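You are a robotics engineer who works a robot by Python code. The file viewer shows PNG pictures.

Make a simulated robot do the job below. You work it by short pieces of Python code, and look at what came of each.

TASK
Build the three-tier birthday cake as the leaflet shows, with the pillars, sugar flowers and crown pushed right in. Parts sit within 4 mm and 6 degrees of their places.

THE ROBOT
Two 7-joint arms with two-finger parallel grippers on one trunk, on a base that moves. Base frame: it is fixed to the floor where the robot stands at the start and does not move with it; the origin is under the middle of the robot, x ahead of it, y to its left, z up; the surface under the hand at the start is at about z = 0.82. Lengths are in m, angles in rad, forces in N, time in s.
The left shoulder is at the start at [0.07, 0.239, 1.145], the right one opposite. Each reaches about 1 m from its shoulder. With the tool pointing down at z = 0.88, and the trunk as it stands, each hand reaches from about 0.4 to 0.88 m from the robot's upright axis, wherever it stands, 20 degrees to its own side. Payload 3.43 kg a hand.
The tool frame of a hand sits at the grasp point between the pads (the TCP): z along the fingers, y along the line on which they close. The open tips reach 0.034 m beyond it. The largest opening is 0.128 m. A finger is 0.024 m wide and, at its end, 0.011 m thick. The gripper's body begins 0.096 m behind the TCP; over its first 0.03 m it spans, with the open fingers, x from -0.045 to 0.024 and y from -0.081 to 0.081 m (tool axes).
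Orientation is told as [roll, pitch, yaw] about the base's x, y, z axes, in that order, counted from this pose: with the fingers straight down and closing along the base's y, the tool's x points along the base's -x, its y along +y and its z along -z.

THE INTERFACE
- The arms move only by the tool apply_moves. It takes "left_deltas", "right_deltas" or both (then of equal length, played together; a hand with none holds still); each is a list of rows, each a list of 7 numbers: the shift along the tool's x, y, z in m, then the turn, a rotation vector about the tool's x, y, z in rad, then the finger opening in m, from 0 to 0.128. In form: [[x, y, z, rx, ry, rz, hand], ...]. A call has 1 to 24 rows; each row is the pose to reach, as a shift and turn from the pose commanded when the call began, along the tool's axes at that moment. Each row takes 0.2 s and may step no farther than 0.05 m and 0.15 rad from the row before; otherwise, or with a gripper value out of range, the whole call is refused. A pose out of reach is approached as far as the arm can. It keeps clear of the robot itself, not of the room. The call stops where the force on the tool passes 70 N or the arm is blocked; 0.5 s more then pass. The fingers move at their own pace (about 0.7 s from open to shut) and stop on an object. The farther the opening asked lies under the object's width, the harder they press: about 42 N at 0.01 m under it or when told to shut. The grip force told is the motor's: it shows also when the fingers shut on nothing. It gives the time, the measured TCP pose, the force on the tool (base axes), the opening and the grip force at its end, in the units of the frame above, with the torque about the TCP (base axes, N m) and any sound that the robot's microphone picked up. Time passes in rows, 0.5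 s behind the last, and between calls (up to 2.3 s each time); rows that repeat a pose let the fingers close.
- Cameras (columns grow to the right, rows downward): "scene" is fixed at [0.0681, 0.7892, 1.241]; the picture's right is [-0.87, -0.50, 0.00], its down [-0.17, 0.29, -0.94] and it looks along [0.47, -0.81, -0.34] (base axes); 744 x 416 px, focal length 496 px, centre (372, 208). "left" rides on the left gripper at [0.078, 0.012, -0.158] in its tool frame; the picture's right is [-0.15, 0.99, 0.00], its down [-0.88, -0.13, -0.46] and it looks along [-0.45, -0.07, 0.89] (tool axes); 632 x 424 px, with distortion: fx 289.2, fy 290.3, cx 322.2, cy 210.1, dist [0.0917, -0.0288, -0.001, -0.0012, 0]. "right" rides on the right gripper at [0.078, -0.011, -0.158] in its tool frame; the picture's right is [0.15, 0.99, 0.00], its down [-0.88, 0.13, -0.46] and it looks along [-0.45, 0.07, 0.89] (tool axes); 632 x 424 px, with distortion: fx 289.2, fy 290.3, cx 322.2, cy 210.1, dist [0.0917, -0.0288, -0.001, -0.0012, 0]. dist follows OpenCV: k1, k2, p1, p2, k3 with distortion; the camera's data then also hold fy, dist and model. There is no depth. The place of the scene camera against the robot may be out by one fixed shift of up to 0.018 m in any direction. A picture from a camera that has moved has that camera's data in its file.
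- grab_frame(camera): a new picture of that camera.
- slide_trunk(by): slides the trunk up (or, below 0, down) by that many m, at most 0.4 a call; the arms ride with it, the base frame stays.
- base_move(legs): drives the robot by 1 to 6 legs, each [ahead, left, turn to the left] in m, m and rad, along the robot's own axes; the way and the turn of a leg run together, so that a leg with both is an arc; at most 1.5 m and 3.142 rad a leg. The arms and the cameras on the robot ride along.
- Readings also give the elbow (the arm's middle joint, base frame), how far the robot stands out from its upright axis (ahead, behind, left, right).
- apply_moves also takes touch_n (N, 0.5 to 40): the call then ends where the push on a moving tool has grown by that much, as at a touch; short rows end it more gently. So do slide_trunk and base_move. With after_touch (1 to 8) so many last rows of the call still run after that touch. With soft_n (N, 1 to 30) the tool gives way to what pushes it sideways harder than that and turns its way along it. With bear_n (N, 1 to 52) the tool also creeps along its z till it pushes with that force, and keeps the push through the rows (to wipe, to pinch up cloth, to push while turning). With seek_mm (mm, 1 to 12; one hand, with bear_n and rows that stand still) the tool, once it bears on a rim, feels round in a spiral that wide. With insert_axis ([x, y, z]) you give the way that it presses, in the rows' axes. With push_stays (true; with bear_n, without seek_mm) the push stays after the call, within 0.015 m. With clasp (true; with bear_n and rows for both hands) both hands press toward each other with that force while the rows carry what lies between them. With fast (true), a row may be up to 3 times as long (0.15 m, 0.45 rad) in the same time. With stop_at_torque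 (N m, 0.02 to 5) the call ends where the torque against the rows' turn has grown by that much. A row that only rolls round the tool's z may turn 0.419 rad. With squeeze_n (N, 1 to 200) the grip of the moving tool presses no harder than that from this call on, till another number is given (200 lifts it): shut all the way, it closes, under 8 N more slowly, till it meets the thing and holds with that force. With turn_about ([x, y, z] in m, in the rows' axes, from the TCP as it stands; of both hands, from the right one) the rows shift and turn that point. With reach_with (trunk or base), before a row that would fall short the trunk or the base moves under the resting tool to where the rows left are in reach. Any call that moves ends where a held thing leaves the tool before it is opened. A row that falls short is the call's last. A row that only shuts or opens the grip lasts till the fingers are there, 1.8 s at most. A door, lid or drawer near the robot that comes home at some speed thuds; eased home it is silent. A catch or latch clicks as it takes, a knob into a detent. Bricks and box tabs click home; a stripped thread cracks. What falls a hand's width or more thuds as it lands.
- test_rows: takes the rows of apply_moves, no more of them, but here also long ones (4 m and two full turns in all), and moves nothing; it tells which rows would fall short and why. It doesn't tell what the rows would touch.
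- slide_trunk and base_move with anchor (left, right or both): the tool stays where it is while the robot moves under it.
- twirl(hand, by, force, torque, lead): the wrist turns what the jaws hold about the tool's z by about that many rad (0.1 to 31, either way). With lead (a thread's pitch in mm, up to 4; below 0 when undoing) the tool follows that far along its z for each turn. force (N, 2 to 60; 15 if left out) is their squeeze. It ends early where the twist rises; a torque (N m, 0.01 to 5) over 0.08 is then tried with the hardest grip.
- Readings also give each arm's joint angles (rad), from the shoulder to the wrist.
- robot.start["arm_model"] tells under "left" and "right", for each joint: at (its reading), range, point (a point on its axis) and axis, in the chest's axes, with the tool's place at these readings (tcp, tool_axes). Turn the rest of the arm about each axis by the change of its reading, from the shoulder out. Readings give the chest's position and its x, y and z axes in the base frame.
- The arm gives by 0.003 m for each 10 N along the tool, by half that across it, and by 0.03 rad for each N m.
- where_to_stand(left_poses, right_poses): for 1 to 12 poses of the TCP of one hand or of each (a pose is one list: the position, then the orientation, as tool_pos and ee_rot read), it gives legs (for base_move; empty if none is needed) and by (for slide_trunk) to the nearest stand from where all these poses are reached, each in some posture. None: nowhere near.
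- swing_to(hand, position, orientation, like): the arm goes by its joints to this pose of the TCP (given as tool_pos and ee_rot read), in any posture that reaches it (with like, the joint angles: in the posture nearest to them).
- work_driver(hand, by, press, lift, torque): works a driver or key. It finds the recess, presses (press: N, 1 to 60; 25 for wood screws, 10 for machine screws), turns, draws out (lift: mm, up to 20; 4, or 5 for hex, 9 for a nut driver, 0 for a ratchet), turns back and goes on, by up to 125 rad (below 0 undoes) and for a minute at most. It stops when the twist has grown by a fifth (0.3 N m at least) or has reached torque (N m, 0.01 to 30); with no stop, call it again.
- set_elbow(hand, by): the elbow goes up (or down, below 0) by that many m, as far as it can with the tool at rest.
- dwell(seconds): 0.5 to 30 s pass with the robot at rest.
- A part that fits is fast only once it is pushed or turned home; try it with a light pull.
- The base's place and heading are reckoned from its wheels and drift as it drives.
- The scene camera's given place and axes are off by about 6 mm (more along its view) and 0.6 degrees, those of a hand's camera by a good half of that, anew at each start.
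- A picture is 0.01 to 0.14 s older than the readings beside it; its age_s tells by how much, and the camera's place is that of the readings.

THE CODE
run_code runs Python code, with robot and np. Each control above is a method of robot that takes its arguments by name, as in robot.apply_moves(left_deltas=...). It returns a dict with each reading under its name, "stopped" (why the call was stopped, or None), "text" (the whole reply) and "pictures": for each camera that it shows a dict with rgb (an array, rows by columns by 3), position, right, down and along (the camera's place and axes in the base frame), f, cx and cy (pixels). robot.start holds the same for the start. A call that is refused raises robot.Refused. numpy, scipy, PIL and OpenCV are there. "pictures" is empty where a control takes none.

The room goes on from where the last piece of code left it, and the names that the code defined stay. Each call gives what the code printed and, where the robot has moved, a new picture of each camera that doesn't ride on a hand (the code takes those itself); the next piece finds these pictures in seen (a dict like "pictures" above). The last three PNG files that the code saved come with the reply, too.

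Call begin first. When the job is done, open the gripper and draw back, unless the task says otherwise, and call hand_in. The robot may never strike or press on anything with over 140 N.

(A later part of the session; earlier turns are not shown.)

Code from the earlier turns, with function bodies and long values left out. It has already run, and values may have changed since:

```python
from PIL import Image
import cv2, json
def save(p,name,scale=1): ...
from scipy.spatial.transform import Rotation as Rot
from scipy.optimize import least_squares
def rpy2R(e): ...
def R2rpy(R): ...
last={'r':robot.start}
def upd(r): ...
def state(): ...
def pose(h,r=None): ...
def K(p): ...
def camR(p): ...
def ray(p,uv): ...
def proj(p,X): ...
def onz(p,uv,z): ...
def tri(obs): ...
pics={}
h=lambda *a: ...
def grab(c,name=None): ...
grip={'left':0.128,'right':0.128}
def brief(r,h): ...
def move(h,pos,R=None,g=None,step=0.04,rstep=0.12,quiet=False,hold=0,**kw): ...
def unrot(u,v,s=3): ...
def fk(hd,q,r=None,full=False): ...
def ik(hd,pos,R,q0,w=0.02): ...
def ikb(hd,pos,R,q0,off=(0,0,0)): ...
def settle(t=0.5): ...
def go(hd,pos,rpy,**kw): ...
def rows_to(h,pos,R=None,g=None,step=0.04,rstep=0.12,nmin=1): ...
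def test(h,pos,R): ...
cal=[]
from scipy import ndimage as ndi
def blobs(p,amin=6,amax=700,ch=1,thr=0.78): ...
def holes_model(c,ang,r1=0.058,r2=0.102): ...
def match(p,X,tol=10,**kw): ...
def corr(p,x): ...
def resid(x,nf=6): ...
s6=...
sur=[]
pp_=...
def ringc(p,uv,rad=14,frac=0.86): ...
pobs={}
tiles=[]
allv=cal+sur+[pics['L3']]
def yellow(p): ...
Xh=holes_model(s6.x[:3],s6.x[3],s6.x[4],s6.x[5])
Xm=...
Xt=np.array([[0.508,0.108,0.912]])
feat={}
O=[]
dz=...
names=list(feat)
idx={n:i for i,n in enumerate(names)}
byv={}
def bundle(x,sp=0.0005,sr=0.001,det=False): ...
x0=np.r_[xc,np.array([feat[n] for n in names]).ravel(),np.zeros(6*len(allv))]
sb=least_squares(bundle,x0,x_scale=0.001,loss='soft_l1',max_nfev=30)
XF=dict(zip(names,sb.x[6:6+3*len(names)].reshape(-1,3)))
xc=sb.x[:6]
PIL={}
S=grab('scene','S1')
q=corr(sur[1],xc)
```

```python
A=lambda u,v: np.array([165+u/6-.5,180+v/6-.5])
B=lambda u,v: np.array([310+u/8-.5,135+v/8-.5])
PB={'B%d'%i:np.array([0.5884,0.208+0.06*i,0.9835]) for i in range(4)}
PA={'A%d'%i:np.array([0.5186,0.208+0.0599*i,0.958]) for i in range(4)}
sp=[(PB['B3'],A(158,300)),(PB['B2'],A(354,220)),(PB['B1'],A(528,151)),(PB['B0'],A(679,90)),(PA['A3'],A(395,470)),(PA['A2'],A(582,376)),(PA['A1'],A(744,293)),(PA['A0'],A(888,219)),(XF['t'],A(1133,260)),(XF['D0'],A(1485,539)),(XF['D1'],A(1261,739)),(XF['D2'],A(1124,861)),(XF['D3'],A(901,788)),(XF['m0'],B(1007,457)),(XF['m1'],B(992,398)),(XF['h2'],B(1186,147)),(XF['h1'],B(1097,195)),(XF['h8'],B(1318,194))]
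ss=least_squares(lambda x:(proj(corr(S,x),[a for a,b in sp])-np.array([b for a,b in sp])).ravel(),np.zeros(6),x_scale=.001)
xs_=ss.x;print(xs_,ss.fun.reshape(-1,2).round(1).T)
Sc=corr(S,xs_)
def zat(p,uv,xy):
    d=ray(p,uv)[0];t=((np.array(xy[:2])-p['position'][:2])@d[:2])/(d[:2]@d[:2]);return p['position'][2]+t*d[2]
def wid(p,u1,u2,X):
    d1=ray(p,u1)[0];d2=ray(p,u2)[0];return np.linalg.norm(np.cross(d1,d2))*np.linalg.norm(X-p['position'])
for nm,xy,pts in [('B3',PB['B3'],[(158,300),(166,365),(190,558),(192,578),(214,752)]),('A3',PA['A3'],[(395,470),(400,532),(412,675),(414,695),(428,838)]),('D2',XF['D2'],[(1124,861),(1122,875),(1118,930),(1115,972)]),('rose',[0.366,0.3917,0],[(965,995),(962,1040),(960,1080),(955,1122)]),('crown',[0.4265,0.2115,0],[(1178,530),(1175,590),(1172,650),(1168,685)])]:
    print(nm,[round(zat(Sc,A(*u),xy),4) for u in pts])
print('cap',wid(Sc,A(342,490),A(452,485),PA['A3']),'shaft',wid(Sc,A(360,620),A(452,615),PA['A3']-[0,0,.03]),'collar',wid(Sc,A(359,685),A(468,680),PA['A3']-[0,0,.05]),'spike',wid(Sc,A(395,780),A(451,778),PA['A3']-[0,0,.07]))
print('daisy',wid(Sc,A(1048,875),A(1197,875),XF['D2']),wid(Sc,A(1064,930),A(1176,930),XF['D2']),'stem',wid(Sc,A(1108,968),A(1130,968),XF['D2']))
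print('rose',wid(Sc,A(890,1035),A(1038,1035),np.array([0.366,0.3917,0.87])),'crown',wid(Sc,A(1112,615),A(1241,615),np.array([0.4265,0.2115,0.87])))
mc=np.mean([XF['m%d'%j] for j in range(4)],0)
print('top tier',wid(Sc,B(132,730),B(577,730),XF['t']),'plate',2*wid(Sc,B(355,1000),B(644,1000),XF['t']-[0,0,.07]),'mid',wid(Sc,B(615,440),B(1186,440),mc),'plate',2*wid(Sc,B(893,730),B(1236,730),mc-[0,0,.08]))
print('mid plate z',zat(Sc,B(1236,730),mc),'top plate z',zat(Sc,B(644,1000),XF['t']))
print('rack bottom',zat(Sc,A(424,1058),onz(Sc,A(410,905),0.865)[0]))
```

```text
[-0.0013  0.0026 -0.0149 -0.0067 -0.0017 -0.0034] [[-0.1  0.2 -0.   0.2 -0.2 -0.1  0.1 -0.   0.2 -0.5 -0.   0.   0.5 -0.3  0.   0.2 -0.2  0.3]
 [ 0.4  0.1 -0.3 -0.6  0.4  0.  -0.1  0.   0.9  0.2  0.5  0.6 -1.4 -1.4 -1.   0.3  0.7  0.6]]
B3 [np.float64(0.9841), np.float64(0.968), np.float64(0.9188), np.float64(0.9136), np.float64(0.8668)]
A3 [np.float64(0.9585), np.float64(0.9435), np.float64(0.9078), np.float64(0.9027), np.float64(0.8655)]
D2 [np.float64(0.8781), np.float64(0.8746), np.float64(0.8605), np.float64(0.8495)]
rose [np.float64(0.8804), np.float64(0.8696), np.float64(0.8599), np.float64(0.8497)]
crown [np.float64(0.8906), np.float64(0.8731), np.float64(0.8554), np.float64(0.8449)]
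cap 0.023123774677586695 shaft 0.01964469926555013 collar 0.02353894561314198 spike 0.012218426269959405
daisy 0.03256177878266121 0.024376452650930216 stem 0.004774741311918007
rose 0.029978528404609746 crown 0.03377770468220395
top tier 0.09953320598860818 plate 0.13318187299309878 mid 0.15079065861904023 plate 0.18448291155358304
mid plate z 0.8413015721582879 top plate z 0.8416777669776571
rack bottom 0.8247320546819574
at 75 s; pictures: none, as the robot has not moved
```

```python
def servo(hd,pos,R,tol=0.0004,rtol=0.003,n=5,verbose=False):
    pos=np.array(pos,float)
    for i in range(n):
        p,Rc=pose(hd);e=np.linalg.norm(p-pos);er=Rot.from_matrix(Rc.T@R).magnitude()
        if verbose: print('  err',(p-pos)*1000,er)
        if e<tol and er<rtol: break
        r=move(hd,pos,R,quiet=True,hold=2)
        if r['stopped']: print('STOP',r['stopped']);break
    p,Rc=pose(hd);return (p-pos)*1000
def gL(name=None):
    p=corr(grab('left'),xc)
    if name: pics[name]=p
    return p
def zoom(p,c,w=100,hh=None,s=6,marks=(),name=None):
    hh=hh or w
    u0,v0=int(c[0]-w/2),int(c[1]-hh/2)
    im=np.array(Image.fromarray(p['rgb']).crop((u0,v0,u0+w,v0+hh)).resize((w*s,hh*s),Image.LANCZOS))
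    for m in marks:
        if np.ndim(m)==2:
            for u in m: cv2.circle(im,(int((u[0]-u0+.5)*s),int((u[1]-v0+.5)*s)),1,(0,90,255),-1)
        else: cv2.drawMarker(im,(int((m[0]-u0+.5)*s),int((m[1]-v0+.5)*s)),(0,255,0),cv2.MARKER_CROSS,10,1)
    if name: Image.fromarray(im).save(name)
    return im
def circ(p,X,r,R=np.eye(3),n=36):
    a=np.linspace(0,2*np.pi,n,endpoint=False)
    return proj(p,np.array(X)+(np.c_[r*np.cos(a),r*np.sin(a),0*a])@R.T)
T=PB['B0'];Rg=rpy2R([0,0,0.785])
go('left',[0.5,0.24,1.09],Rg,g=0.048,quiet=True)
go('left',T+[0,0,0.055],Rg,quiet=True)
print(servo('left',T+[0,0,0.055],Rg,verbose=True))
p=gL('hov');c=proj(p,T)[0]
zoom(p,c,200,160,6,[c,circ(p,T,0.0115),circ(p,T-[0,0,.118],0.006)],'a.png')
u,a=ringc(p,c,18);print(u,a,onz(p,u,T[2]-0.001)-T)
```

```text
err [1.1 0.2 0.4] 0.005743167767007603
  err [ 1.3  0.7 -1.1] 0.00547631164653706
  err [-0.5 -1.1  0.5] 0.008546103556586384
  err [-0.5  1.2 -1. ] 0.0065608654726360665
  err [-0.5 -0.1  1.6] 0.006635056493102724
[ 0.9 -1.5 -0.6]
[326.3849 174.312 ] 275.5 [[ 0.0006 -0.0004 -0.001 ]]
at 82 s; pictures: scene, a.png
```

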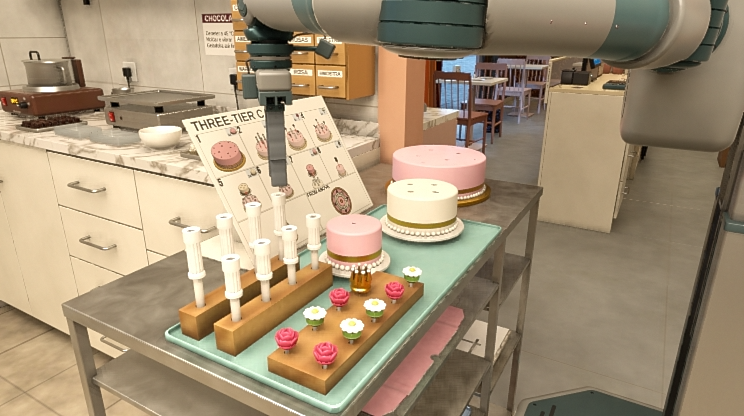

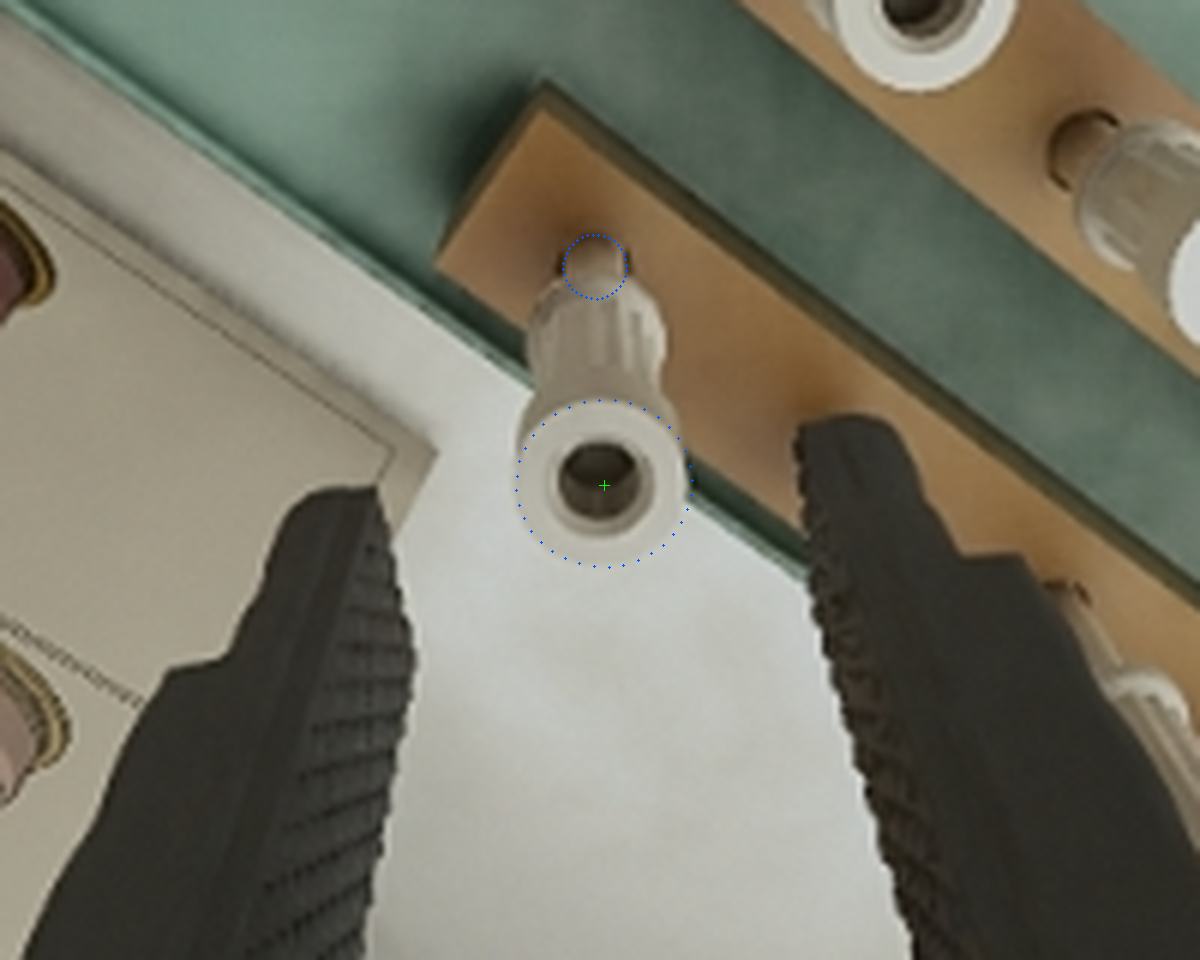

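```python
def camtool(p): 
    return p['tR'].T@(p['position']-p['tp']), p['tR'].T@camR(p)
for c in cal[:4]+sur[:3]:
    a,b=camtool(c);print(a,Rot.from_matrix(b).as_rotvec())
def raw(hd,rows,**kw):
    return upd(robot.apply_moves(**{hd+'_deltas':[[float(x) for x in q] for q in rows]},**kw))
for d in [[0,0,0],[0,0,0],[0.001,0,0],[0.001,0,0],[-0.001,0,0],[-0.001,0,0],[0,0.001,0],[0,-0.001,0],[0,0,0],[0,0,0]]:
    r=raw('left',[d+[0,0,0,0.048]]*3)
    p=gL();u,a=ringc(p,proj(p,T)[0],18)
    tp,tR=pose('left')
    print(d,'tool-frame pos',Rg.T@(tp-T)*1000,r['left_ee_rot'],'px',u,'est',(onz(p,u,T[2]-0.001)[0]-T)[:2]*1000)
```

```text
[ 0.0766  0.0114 -0.1585] [-0.3499 -0.4053  1.6834]
[ 0.0761  0.0122 -0.1574] [-0.3495 -0.4069  1.6827]
[ 0.0764  0.0109 -0.1603] [-0.3485 -0.4051  1.6822]
[ 0.0767  0.0116 -0.1584] [-0.3496 -0.4072  1.6816]
[ 0.0755  0.0109 -0.1581] [-0.3509 -0.4049  1.6815]
[ 0.0763  0.0114 -0.157 ] [-0.3477 -0.4099  1.6835]
[ 0.078   0.0119 -0.1596] [-0.351  -0.4049  1.6815]
[0, 0, 0] tool-frame pos [  0.4236  -1.5558 -54.4   ] [-0.001, 0.0, 0.784] px [326.2733 174.4584] est [ 0.6848 -0.2991]
[0, 0, 0] tool-frame pos [  0.4236  -1.5558 -54.4   ] [-0.001, 0.0, 0.784] px [326.3205 174.4208] est [ 0.644  -0.3964]
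[0.001, 0, 0] tool-frame pos [  0.4238  -1.1315 -54.5   ] [-0.001, 0.0, 0.784] px [325.7967 174.3864] est [ 0.6172 -0.3319]
[0.001, 0, 0] tool-frame pos [  1.0607   0.0703 -55.2   ] [-0.001, 0.0, 0.784] px [326.2389 175.6007] est [ 0.4478 -0.5241]
[-0.001, 0, 0] tool-frame pos [  0.8482  -0.7074 -54.1   ] [-0.001, 0.0, 0.784] px [325.8536 174.437 ] est [ 0.5669 -0.8807]
[-0.001, 0, 0] tool-frame pos [  0.8482  -0.7074 -54.    ] [-0.001, 0.0, 0.784] px [325.9038 174.4522] est [ 0.5327 -0.8205]
[0, 0.001, 0] tool-frame pos [  0.8484  -0.2832 -54.1   ] [-0.001, 0.0, 0.784] px [325.3124 174.4503] est [ 0.55   -0.8862]
[0, -0.001, 0] tool-frame pos [ -0.3539  -0.9191 -54.8   ] [-0.001, 0.0, 0.784] px [326.0787 173.1756] est [ 0.9831 -0.1981]
[0, 0, 0] tool-frame pos [ -0.2125  -0.9192 -54.7   ] [-0.001, 0.0, 0.784] px [326.0526 173.1955] est [ 0.9026 -0.2996]
[0, 0, 0] tool-frame pos [ -0.2832  -0.8484 -54.7   ] [-0.001, 0.0, 0.784] px [326.0459 173.2255] est [ 0.9469 -0.296 ]
at 89 s; pictures: scene
```

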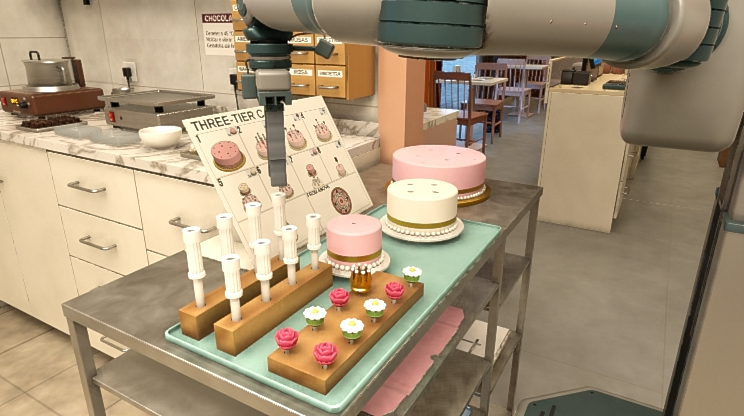

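```python
ab=[camtool(c) for c in cal+sur]
tc=np.mean([a for a,b in ab],0);Rtc=Rot.from_matrix([b for a,b in ab]).mean().as_matrix()
print(tc,np.std([a for a,b in ab],0))
def toolcam(p):
    q=dict(p);q['position']=tc.copy();q['right'],q['down'],q['along']=Rtc.T
    return corr(q,xc)
def corners(w): return np.array([[sx*0.012,sy*w/2,0.034] for sy in(-1,1) for sx in(1,-1)])
tl=[]
for p,w in [(sur[3],0.128),(pics['hov'],0.048)]:
    q=toolcam(p);uv=proj(q,corners(w));print(uv)
    row=[zoom(q,uv[0:2].mean(0),60,60,12,list(uv[0:2])),zoom(q,uv[2:].mean(0),60,60,12,list(uv[2:]))]
    tl.append(np.hstack(row))
Image.fromarray(np.vstack(tl)).save('a.png');print(last['r']['left_width'])
```

```text
[ 0.0769  0.0112 -0.1587] [0.0009 0.0007 0.0009]
[[235.0561 181.0537]
 [244.2864 210.7978]
 [417.0587 155.1955]
 [416.822  187.6357]]
[[290.4456 173.5123]
 [296.8238 203.835 ]
 [358.1679 163.8981]
 [361.0641 195.2132]]
0.0476
at 89 s; pictures: a.png
```

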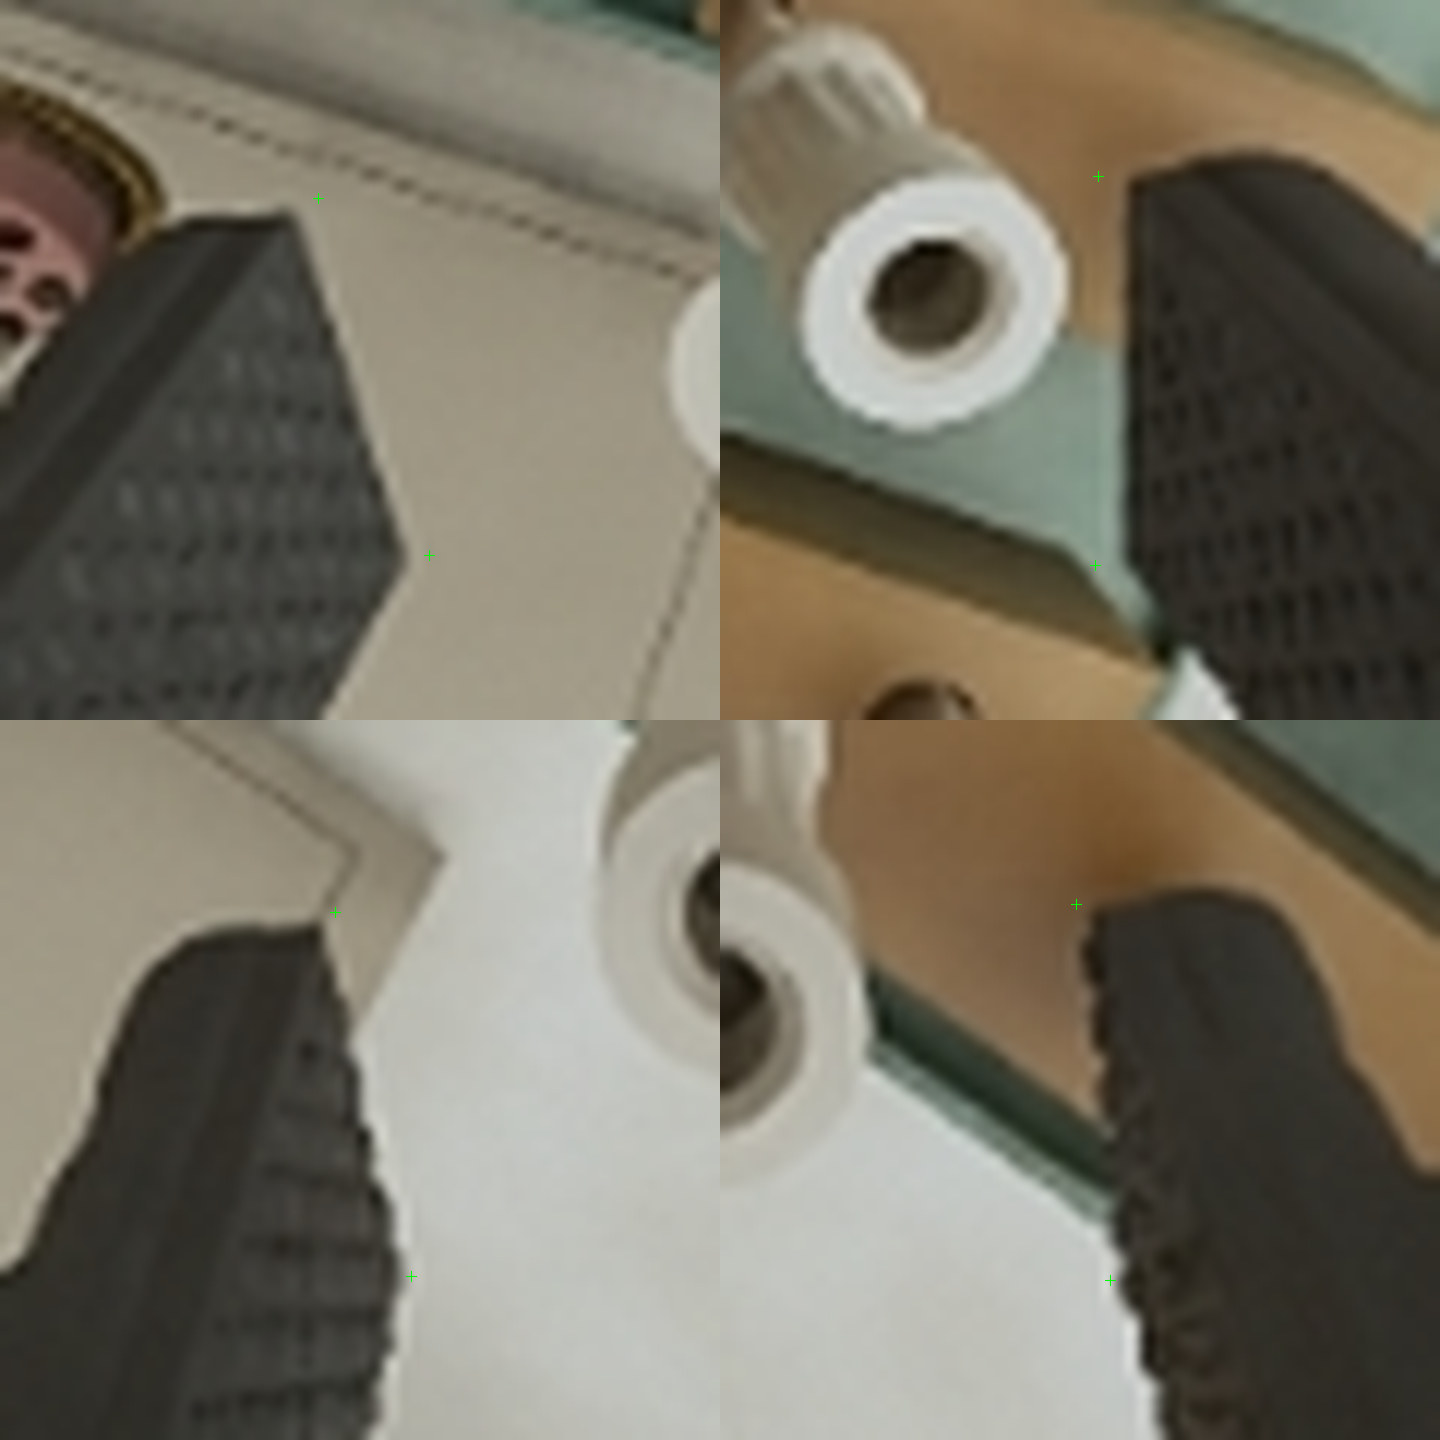

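```python
def cpose(hd='left'):
    p=robot.grab_frame(camera=hd)['pictures'][hd]
    t,Rm=MOUNT[hd]
    R=camR(p)@Rm.T
    return p['position']-R@t,R
MOUNT={'left':(tc,Rtc)}
def gL(name=None):
    p0=robot.grab_frame(camera='left')['pictures']['left']
    R=camR(p0)@Rtc.T;p0['tp']=p0['position']-R@tc;p0['tR']=R
    p=corr(p0,xc)
    if name: pics[name]=p
    return p
def rel(hd,d,g=None,step=0.03,hold=1,rv=None,quiet=True,**kw):
    "shift by d (base axes) from the commanded pose"
    if g is not None: grip[hd]=g
    R=pose(hd)[1];dl=R.T@np.array(d,float);rl=np.zeros(3) if rv is None else R.T@np.array(rv,float)
    n=int(max(1,np.ceil(np.linalg.norm(dl)/step),np.ceil(np.linalg.norm(rl)/0.1)))
    rows=[list(dl*(i+1)/n)+list(rl*(i+1)/n)+[grip[hd]] for i in range(n)]
    r=raw(hd,rows+[rows[-1]]*hold,**kw)
    if not quiet: brief(r,hd)
    return r
def servo(hd,pos,R=None,tol=0.0005,n=5,verbose=False,ztol=0.0015):
    pos=np.array(pos,float)
    for i in range(n+1):
        p,Rc=cpose(hd);e=pos-p
        rv=np.zeros(3) if R is None else Rot.from_matrix(R@Rc.T).as_rotvec()
        if verbose: print('  err',-e*1000,rv)
        if (np.linalg.norm(e[:2])<tol and abs(e[2])<ztol and np.linalg.norm(rv)<0.007) or i==n: break
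        r=rel(hd,e*(1 if np.linalg.norm(e)>0.002 else 0.75),rv=rv*0.7 if np.linalg.norm(rv)>0.006 else None,hold=2)
        if r['stopped']: print('STOP',r['stopped']);break
    return -e*1000,rv
print(servo('left',T+[0.0005,-0.0004,0.055],Rg,verbose=True))
r=rel('left',[0,0,-0.055],step=0.015,touch_n=6,quiet=False)
print(servo('left',T+[0.0005,-0.0004,0.0],Rg,verbose=True))
p=gL('pre');c=proj(p,T)[0]
zoom(p,c,200,200,5,[c,circ(p,T,0.0115),proj(p,p['tp'])[0]],'a.png')
```

```text
  err [ 0.9777  0.492  -0.2151] [-0.0012  0.0001  0.003 ]
  err [-1.1989 -0.9983 -0.2845] [-0.0004  0.0028  0.0009]
  err [-0.7381  0.3879  0.0564] [-0.0011  0.0013  0.0029]
  err [-0.1082  0.1192  0.1379] [-0.0011  0.001   0.0025]
(array([-0.1082,  0.1192,  0.1379]), array([-0.0011,  0.001 ,  0.0025]))
left t 93.8 pos [0.5911 0.2089 0.984 ] rpy [-0.001  0.     0.784] F [0.5, -0.6, 0.0] T [-0.02, -0.04, -0.04] w 0.0476 gf 0.1 stop None
  err [0.6194 0.034  0.8938] [-0.0017 -0.0001  0.0004]
  err [ 0.8698  1.1699 -0.9265] [-0.0012  0.0015  0.0003]
  err [ 0.4816 -0.7242  0.6489] [-0.0019  0.0022  0.0003]
  err [-0.3479 -0.6452 -0.4461] [-0.0008 -0.0001  0.0012]
  err [-0.6628 -0.2584 -0.4558] [-0.0008 -0.0002  0.0012]
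  err [-0.6662 -0.2455 -0.4534] [-0.0008 -0.0002  0.0011]
(array([-0.6662, -0.2455, -0.4534]), array([-0.0008, -0.0002,  0.0011]))
at 97 s; pictures: scene, a.png
```

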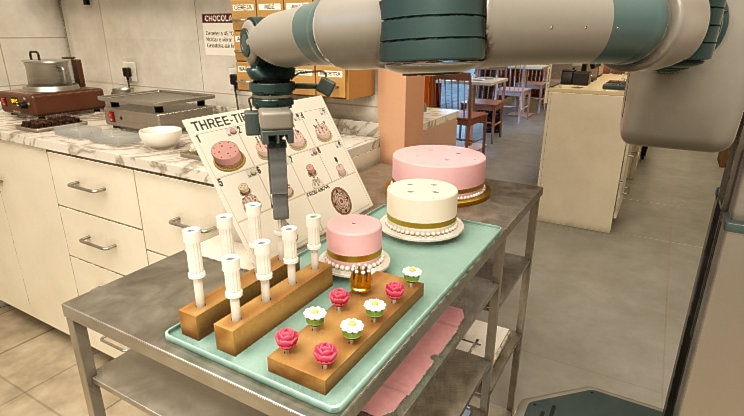

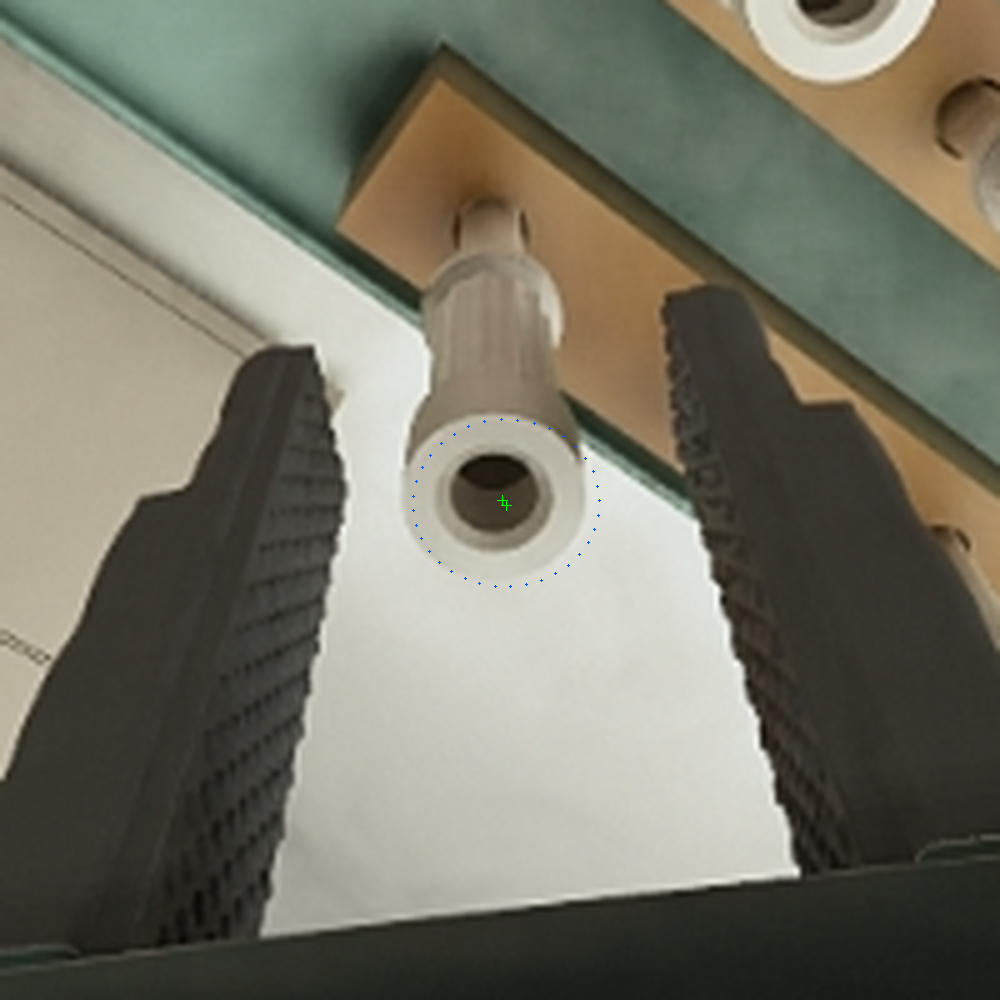

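```python
def setgrip(hd,g,squeeze=None,n=1,quiet=False):
    grip[hd]=g
    kw={} if squeeze is None else {'squeeze_n':squeeze}
    r=raw(hd,[[0,0,0,0,0,0,g]]*n,**kw)
    if not quiet: brief(r,hd)
    return r
rel('left',Rg@[0,-0.001,0],hold=2)
setgrip('left',0.0,35);settle()
p=gL();c=proj(p,p['tp'])[0]
z1=zoom(p,c,160,200,5,[c,circ(p,p['tp'],0.0113)])
print(p['tp'])
r=rel('left',[0,0,0.07],step=0.01,touch_n=8,quiet=False)
r=settle();brief(r,'left')
p=gL('held1');c=proj(p,p['tp'])[0];ax=p['tR'][:,2]
z2=zoom(p,c,160,200,5,[c,circ(p,p['tp'],0.0113),circ(p,p['tp']+ax*0.15,0.006)])
Image.fromarray(np.hstack([z1,z2])).save('a.png')
S=grab('scene');zoom(S,(280,220),120,160,6,name='b.png');
```

```text
left t 99.6 pos [0.59   0.2076 0.9828] rpy [ 0.003 -0.007  0.783] F [-0.4, 0.0, 0.1] T [-0.02, -0.01, -0.02] w 0.0219 gf 33.4 stop None
[0.5891 0.2091 0.9829]
left t 103.4 pos [0.5891 0.2079 1.0542] rpy [ 0.001 -0.007  0.783] F [-0.2, 0.7, -0.6] T [0.04, 0.01, 0.0] w 0.0219 gf 33.2 stop None
left t 103.9 pos [0.589  0.2082 1.0544] rpy [ 0.003 -0.007  0.783] F [-0.1, 0.7, -0.2] T [0.0, -0.01, 0.04] w 0.0219 gf 33.1 stop None
at 104 s; pictures: scene, a.png, b.png
```

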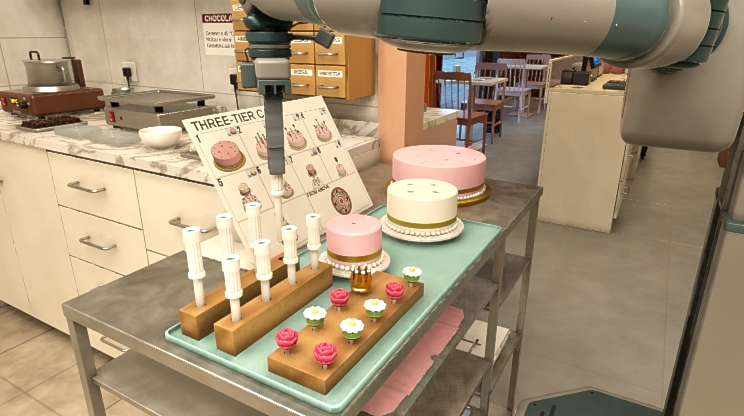

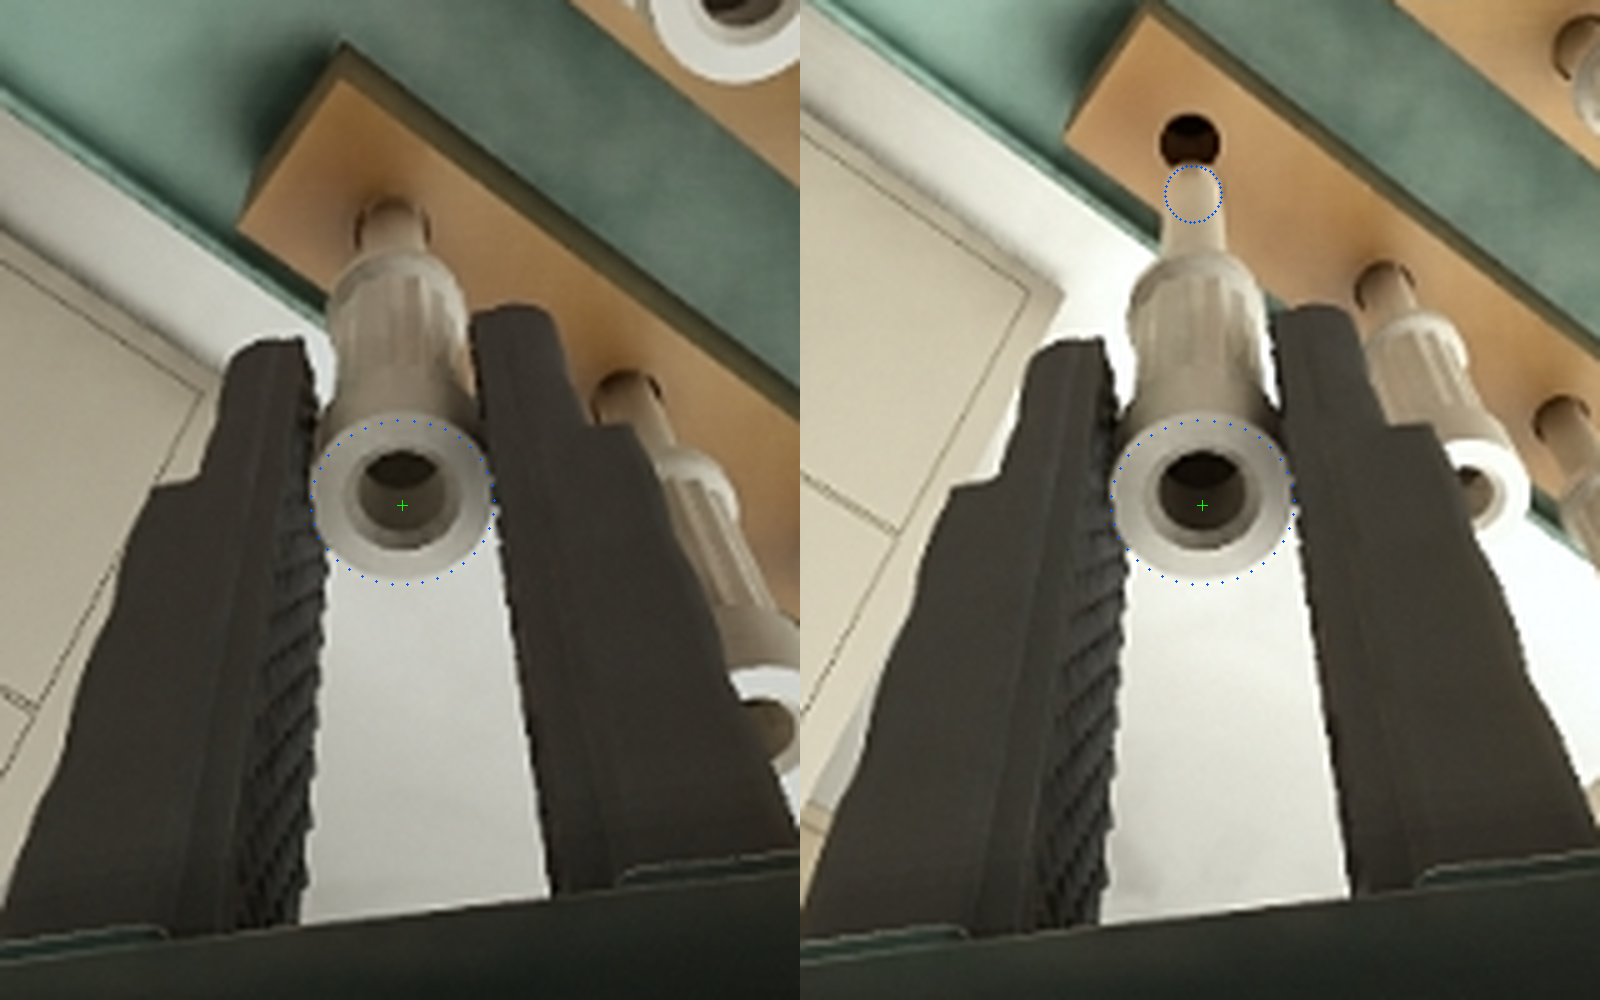

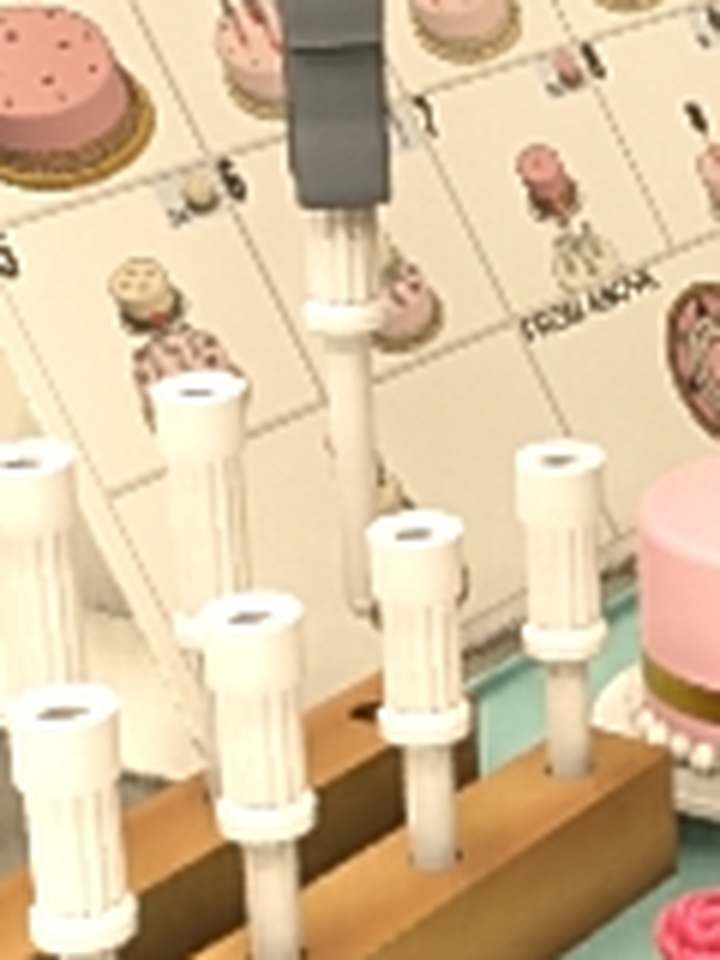

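```python
HB=np.array([XF['h%d'%j] for j in range(12)]);HB[:,2]=0.920
def refit(p,X,tol=4,excl=(),**kw):
    "mean world shift of the known hole set as this picture sees it"
    m=match(p,X,tol,**kw);d=np.array([onz(p,u,X[j,2])[0]-X[j] for j,u,a in m if j not in excl])
    return np.median(d,0),d.std(0),len(d)
rel('left',[0,0,0.115])
H=HB[3]
go('left',[0.56,-0.1,1.17],Rg,quiet=True)
go('left',H+[0,0,0.21],Rg,quiet=True)
go('left',H+[0,0,0.175],Rg,quiet=True)
print(servo('left',H+[0,0,0.175],Rg,verbose=True))
p=gL('ins');print(refit(p,HB,excl=(3,)))
c=proj(p,H)[0];ax=p['tR'][:,2]
zoom(p,c+[0,30],160,160,7,[circ(p,H,0.007),circ(p,p['tp']+ax*0.15,0.006)],'a.png');print(last['r']['left_joint angles'])
```

```text
err [-1.1696 -1.4117  0.3505] [ 0.001  -0.0069  0.0006]
  err [1.2033 0.6308 0.1018] [0.0036 0.0055 0.0029]
  err [ 0.6589 -0.539  -1.0613] [-0.0065  0.0002 -0.0056]
  err [-1.3428 -0.5477  0.4884] [0.001  0.0002 0.0027]
  err [ 0.7571 -0.839  -0.267 ] [0.003  0.0024 0.004 ]
  err [ 0.6671  0.6773 -0.7653] [0.0044 0.0034 0.0049]
(array([ 0.6671,  0.6773, -0.7653]), array([0.0044, 0.0034, 0.0049]))
(array([0.0003, 0.0008, 0.    ]), array([0.0005, 0.0003, 0.    ]), 10)
[1.724, -0.143, -1.569, 1.162, -1.428, 1.606, -1.056]
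at 115 s; pictures: scene, a.png
```

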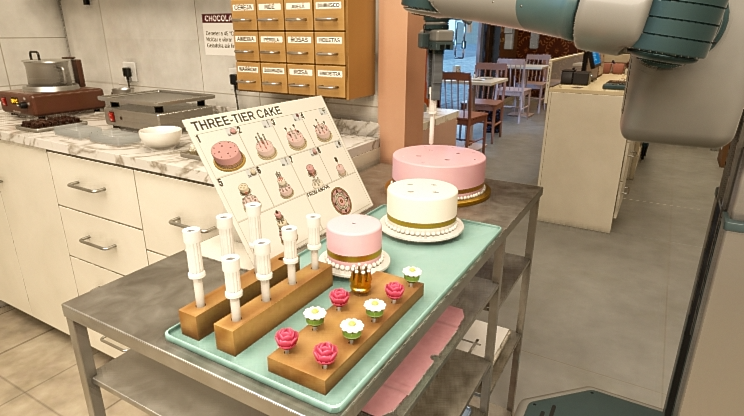

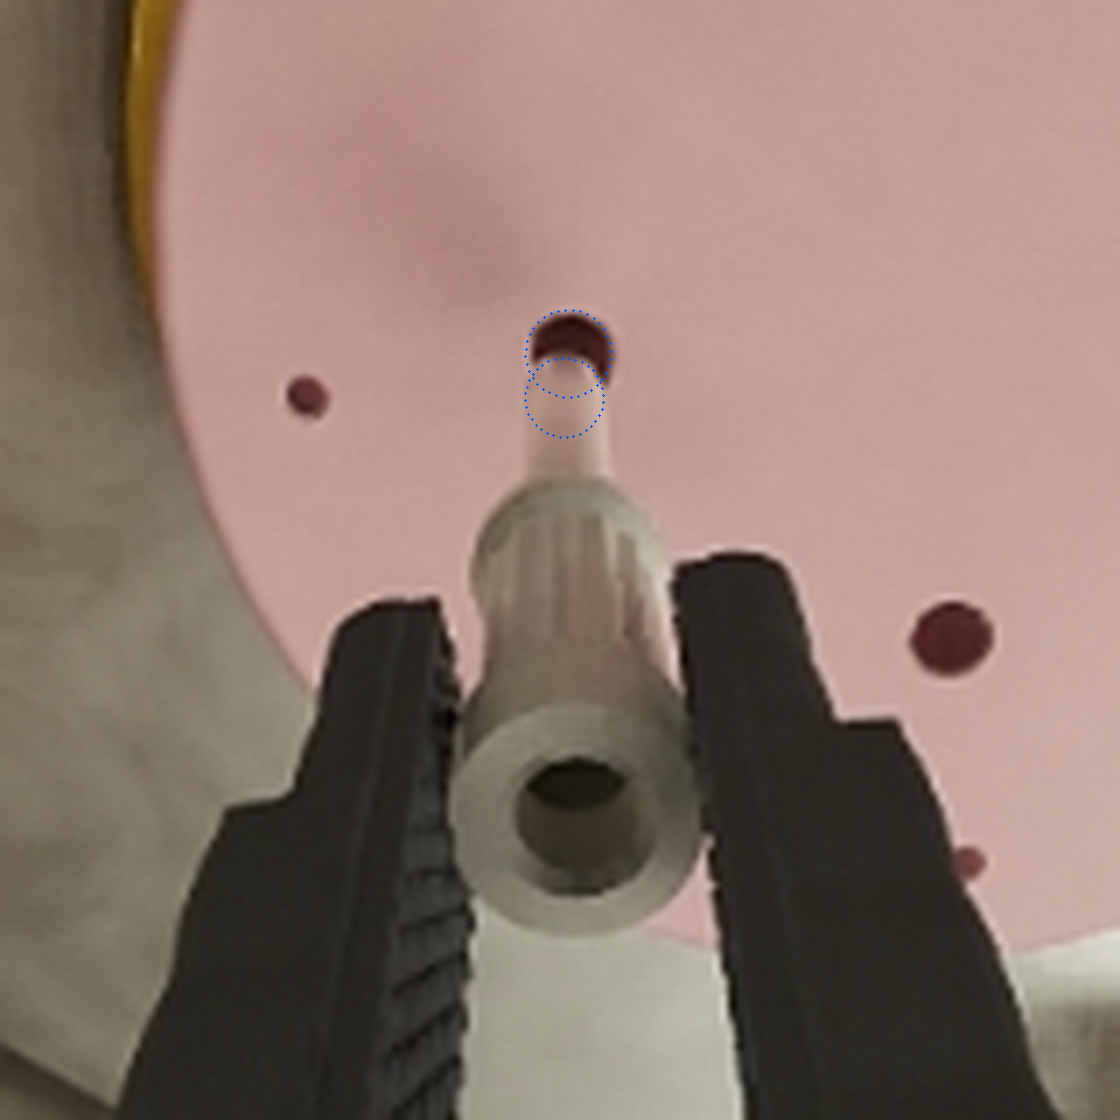

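```python
def tipxy(p,L,off=(0,0)): return p['tp']+p['tR']@[off[0],off[1],L]
r=rel('left',[0,0,-0.012],step=0.006,touch_n=4,quiet=False)
p=gL();print('tip-hole',(tipxy(p,0.155)-H-refit(p,HB,excl=(3,))[0])*1000)
r=rel('left',[0,0,-0.025],step=0.004,touch_n=4,quiet=False);print(r['text'][-600:])
p=gL();print('tip-hole',(tipxy(p,0.155)-H-refit(p,HB,excl=(3,))[0])*1000)
c=proj(p,H)[0];ax=p['tR'][:,2]
zoom(p,c+[0,30],160,160,7,[circ(p,H,0.007)],'a.png');
```

```text
left t 116.4 pos [ 0.6097 -0.4614  1.0838] rpy [-0.003  0.     0.782] F [-0.2, 0.5, -0.6] T [0.02, 0.01, -0.01] w 0.0219 gf 32.7 stop None
tip-hole [ 1.5031 -0.84    7.4452]
left t 118.3 pos [ 0.6079 -0.4598  1.0596] rpy [-0.001  0.002  0.782] F [-0.9, -0.8, -0.1] T [-0.01, 0.06, 0.02] w 0.0219 gf 33.4 stop None
8, -0.7678, 1.2212]
right_ee_rot: [0.002, 0.002, -0.3]
right_ft_force: [-0.2, 0.3, 0.5]
right_torque: [-0.01, -0.02, 0.0]
right_width: 0.128
right_finger_force: 0.0
right_joint angles: [2.519, 1.265, -2.135, 1.916, -1.208, 1.812, -2.222]
right_elbow: [0.1775, -0.9296, 1.3652]
left joints allow a turn about the tool's z of: [1.92, -4.363]
trunk travel left (down, up): [-0.732, 0.208]
robot x, y, heading: [-0.0007, -0.2913, 0.001]
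stands out: [0.671, 0.299, 0.304, 0.723]
chest position: [0.0034, -0.2932, 1.2519]
chest axes: [[1.0, 0.0043, -0.0037], [-0.0043, 1.0, 0.0026], [0.0037, -0.0026, 1.0]]
tip-hole [  0.6135  -0.9012 -14.9176]
at 118 s; pictures: scene, a.png
```

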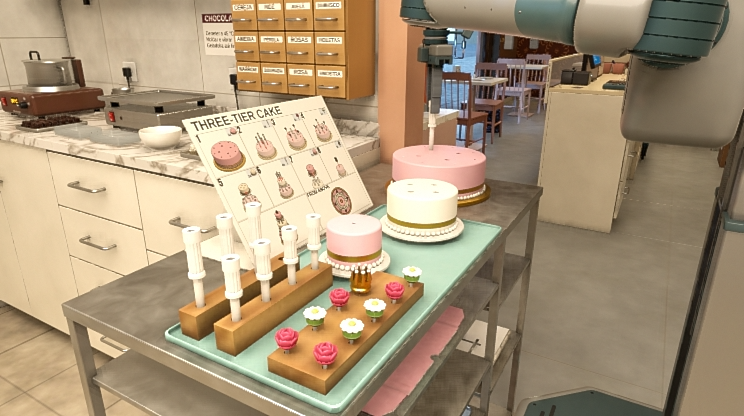

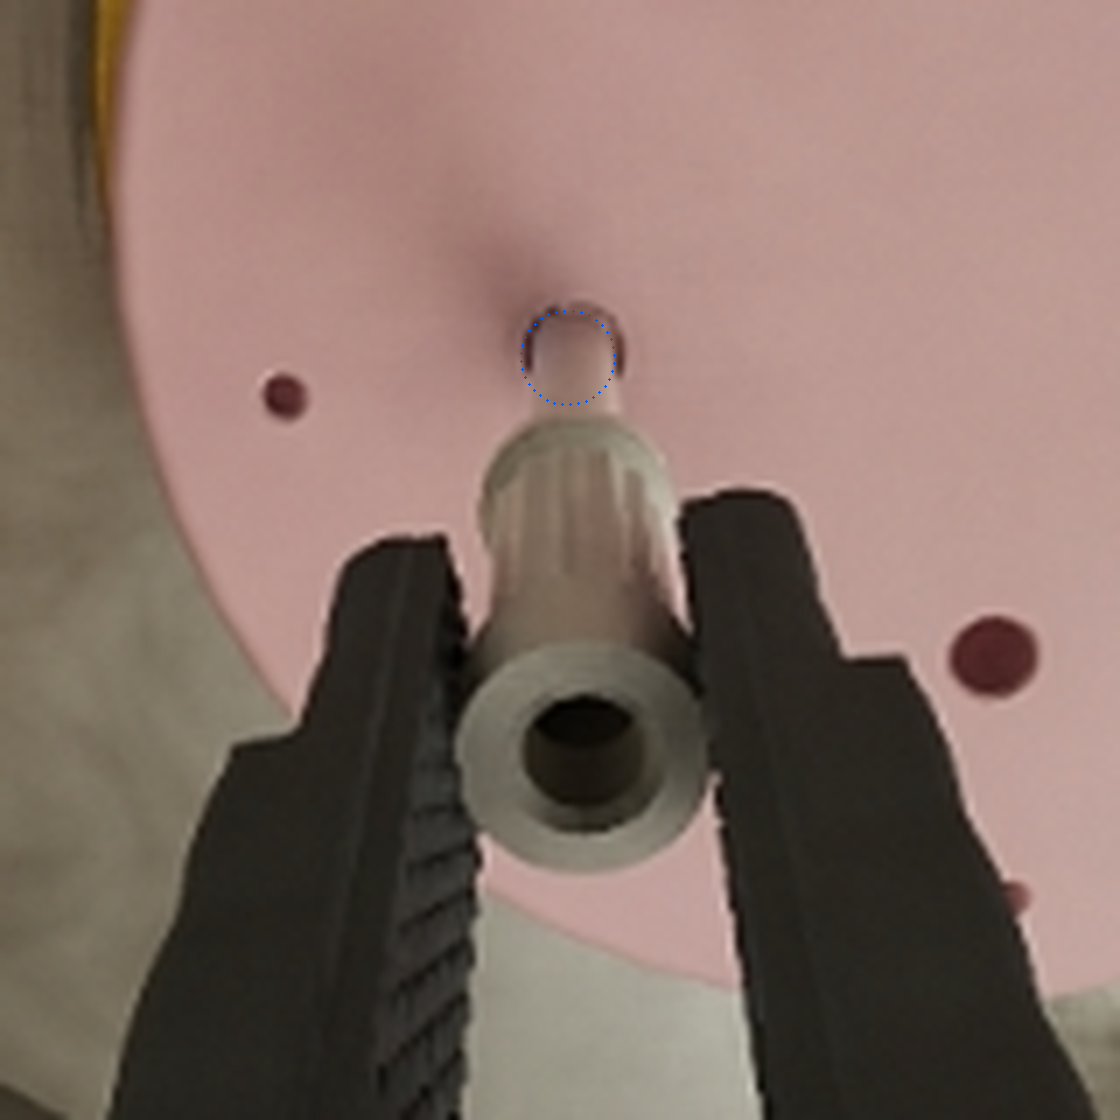

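```python
def short(r,hd='left'):
    extra=[l for l in r['text'].split('\n') if any(w in l.lower() for w in('sound','click','thud','crack','heard','micro','slid','slip','left the'))]
    print('  z %.4f'%r[hd+'_tool_pos'][2],'F',r[hd+'_ft_force'],'T',r[hd+'_torque'],'w',r[hd+'_width'],r['stopped'],extra)
for i in range(9):
    r=rel('left',[0,0,-0.009],step=0.003,touch_n=8,hold=2);short(r)
    if r['stopped'] or abs(r['left_ft_force'][2])>15: break
p=gL();print(p['tp'],p['tp']-H)
```

```text
z 1.0490 F [-0.4, 0.2, -0.6] T [-0.01, 0.11, 0.0] w 0.0219 None []
  z 1.0406 F [-1.6, -0.9, 0.5] T [-0.03, 0.1, 0.05] w 0.0219 None []
  z 1.0326 F [-0.5, 0.4, -0.6] T [-0.03, 0.0, -0.03] w 0.0219 None []
  z 1.0234 F [0.2, 0.2, 0.6] T [-0.03, 0.01, 0.01] w 0.0219 None []
  z 1.0125 F [0.1, 0.0, 0.6] T [-0.04, 0.07, 0.02] w 0.0219 None []
  z 1.0052 F [-1.5, -0.2, 1.1] T [0.02, 0.12, 0.0] w 0.0219 None []
  z 0.9971 F [-0.7, -0.2, 0.7] T [0.0, 0.03, 0.01] w 0.0219 None []
  z 0.9952 F [-1.8, 0.5, 0.7] T [0.05, 0.05, 0.05] w 0.0219 stopped in row 4 (left hand): the force on the tool changed by as much as was asked; the commanded pose now lies on the row's line, as far along as the tool got ['heard: snap']
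[ 0.6079 -0.4612  0.9935] [-0.0012 -0.0002  0.0735]
at 129 s; pictures: scene
```

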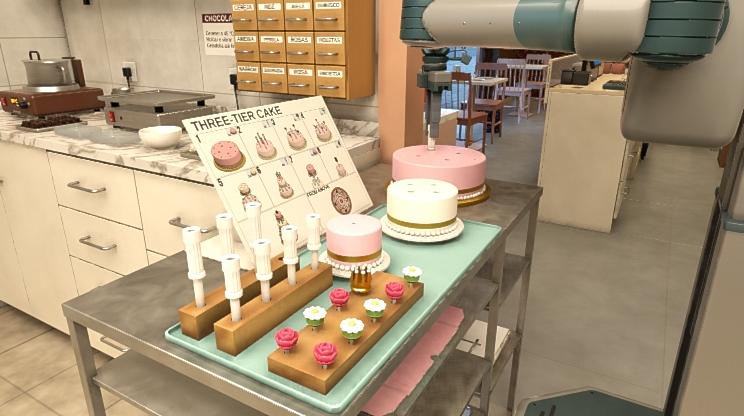

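```python
print(r['text'][:200]); print([l for l in r['text'].split('\n') if 'snap' in l], r.keys())
for i in range(6):
    r=rel('left',[0,0,-0.002],step=0.001,touch_n=15,hold=2);short(r);print(cpose()[0])
    if r['stopped'] or abs(r['left_ft_force'][2])>15: break
p=gL();c=proj(p,p['tp'])[0]
zoom(p,c,160,200,5,[c,circ(p,p['tp'],0.0113)],'a.png')
S=grab('scene');zoom(S,(435,140),80,60,12,name='b.png');
```

```text
time: 129.3
left_tool_pos: [0.608, -0.4617, 0.9952]
left_ee_rot: [0.0, 0.002, 0.782]
left_ft_force: [-1.8, 0.5, 0.7]
left_torque: [0.05, 0.05, 0.05]
left_width: 0.0219
left_finger_force: 32.5
left_joi
['heard: snap'] dict_keys(['stopped', 'text', 'time', 'left_tool_pos', 'left_ee_rot', 'left_ft_force', 'left_torque', 'left_width', 'left_finger_force', 'left_joint angles', 'left_elbow', 'right_tool_pos', 'right_ee_rot', 'right_ft_force', 'right_torque', 'right_width', 'right_finger_force', 'right_joint angles', 'right_elbow', "left joints allow a turn about the tool's z of", 'trunk travel left (down, up)', 'robot x, y, heading', 'stands out', 'chest position', 'chest axes', 'heard', 'stopped in row 4 (left hand)', 'pictures'])
  z 0.9952 F [-2.0, 0.7, 4.0] T [0.11, 0.09, -0.01] w 0.0219 None []
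[ 0.6079 -0.4611  0.9935]
  z 0.9952 F [-3.8, 1.4, 9.4] T [0.11, 0.13, -0.05] w 0.0219 None []
[ 0.6079 -0.4611  0.9935]
  z 0.9952 F [-2.3, 0.2, 12.2] T [0.1, 0.13, 0.01] w 0.0219 None []
[ 0.6078 -0.4611  0.9935]
  z 0.9952 F [-3.2, 0.7, 16.7] T [0.1, 0.13, -0.02] w 0.0219 None []
[ 0.6079 -0.4612  0.9935]
at 133 s; pictures: scene, a.png, b.png
```

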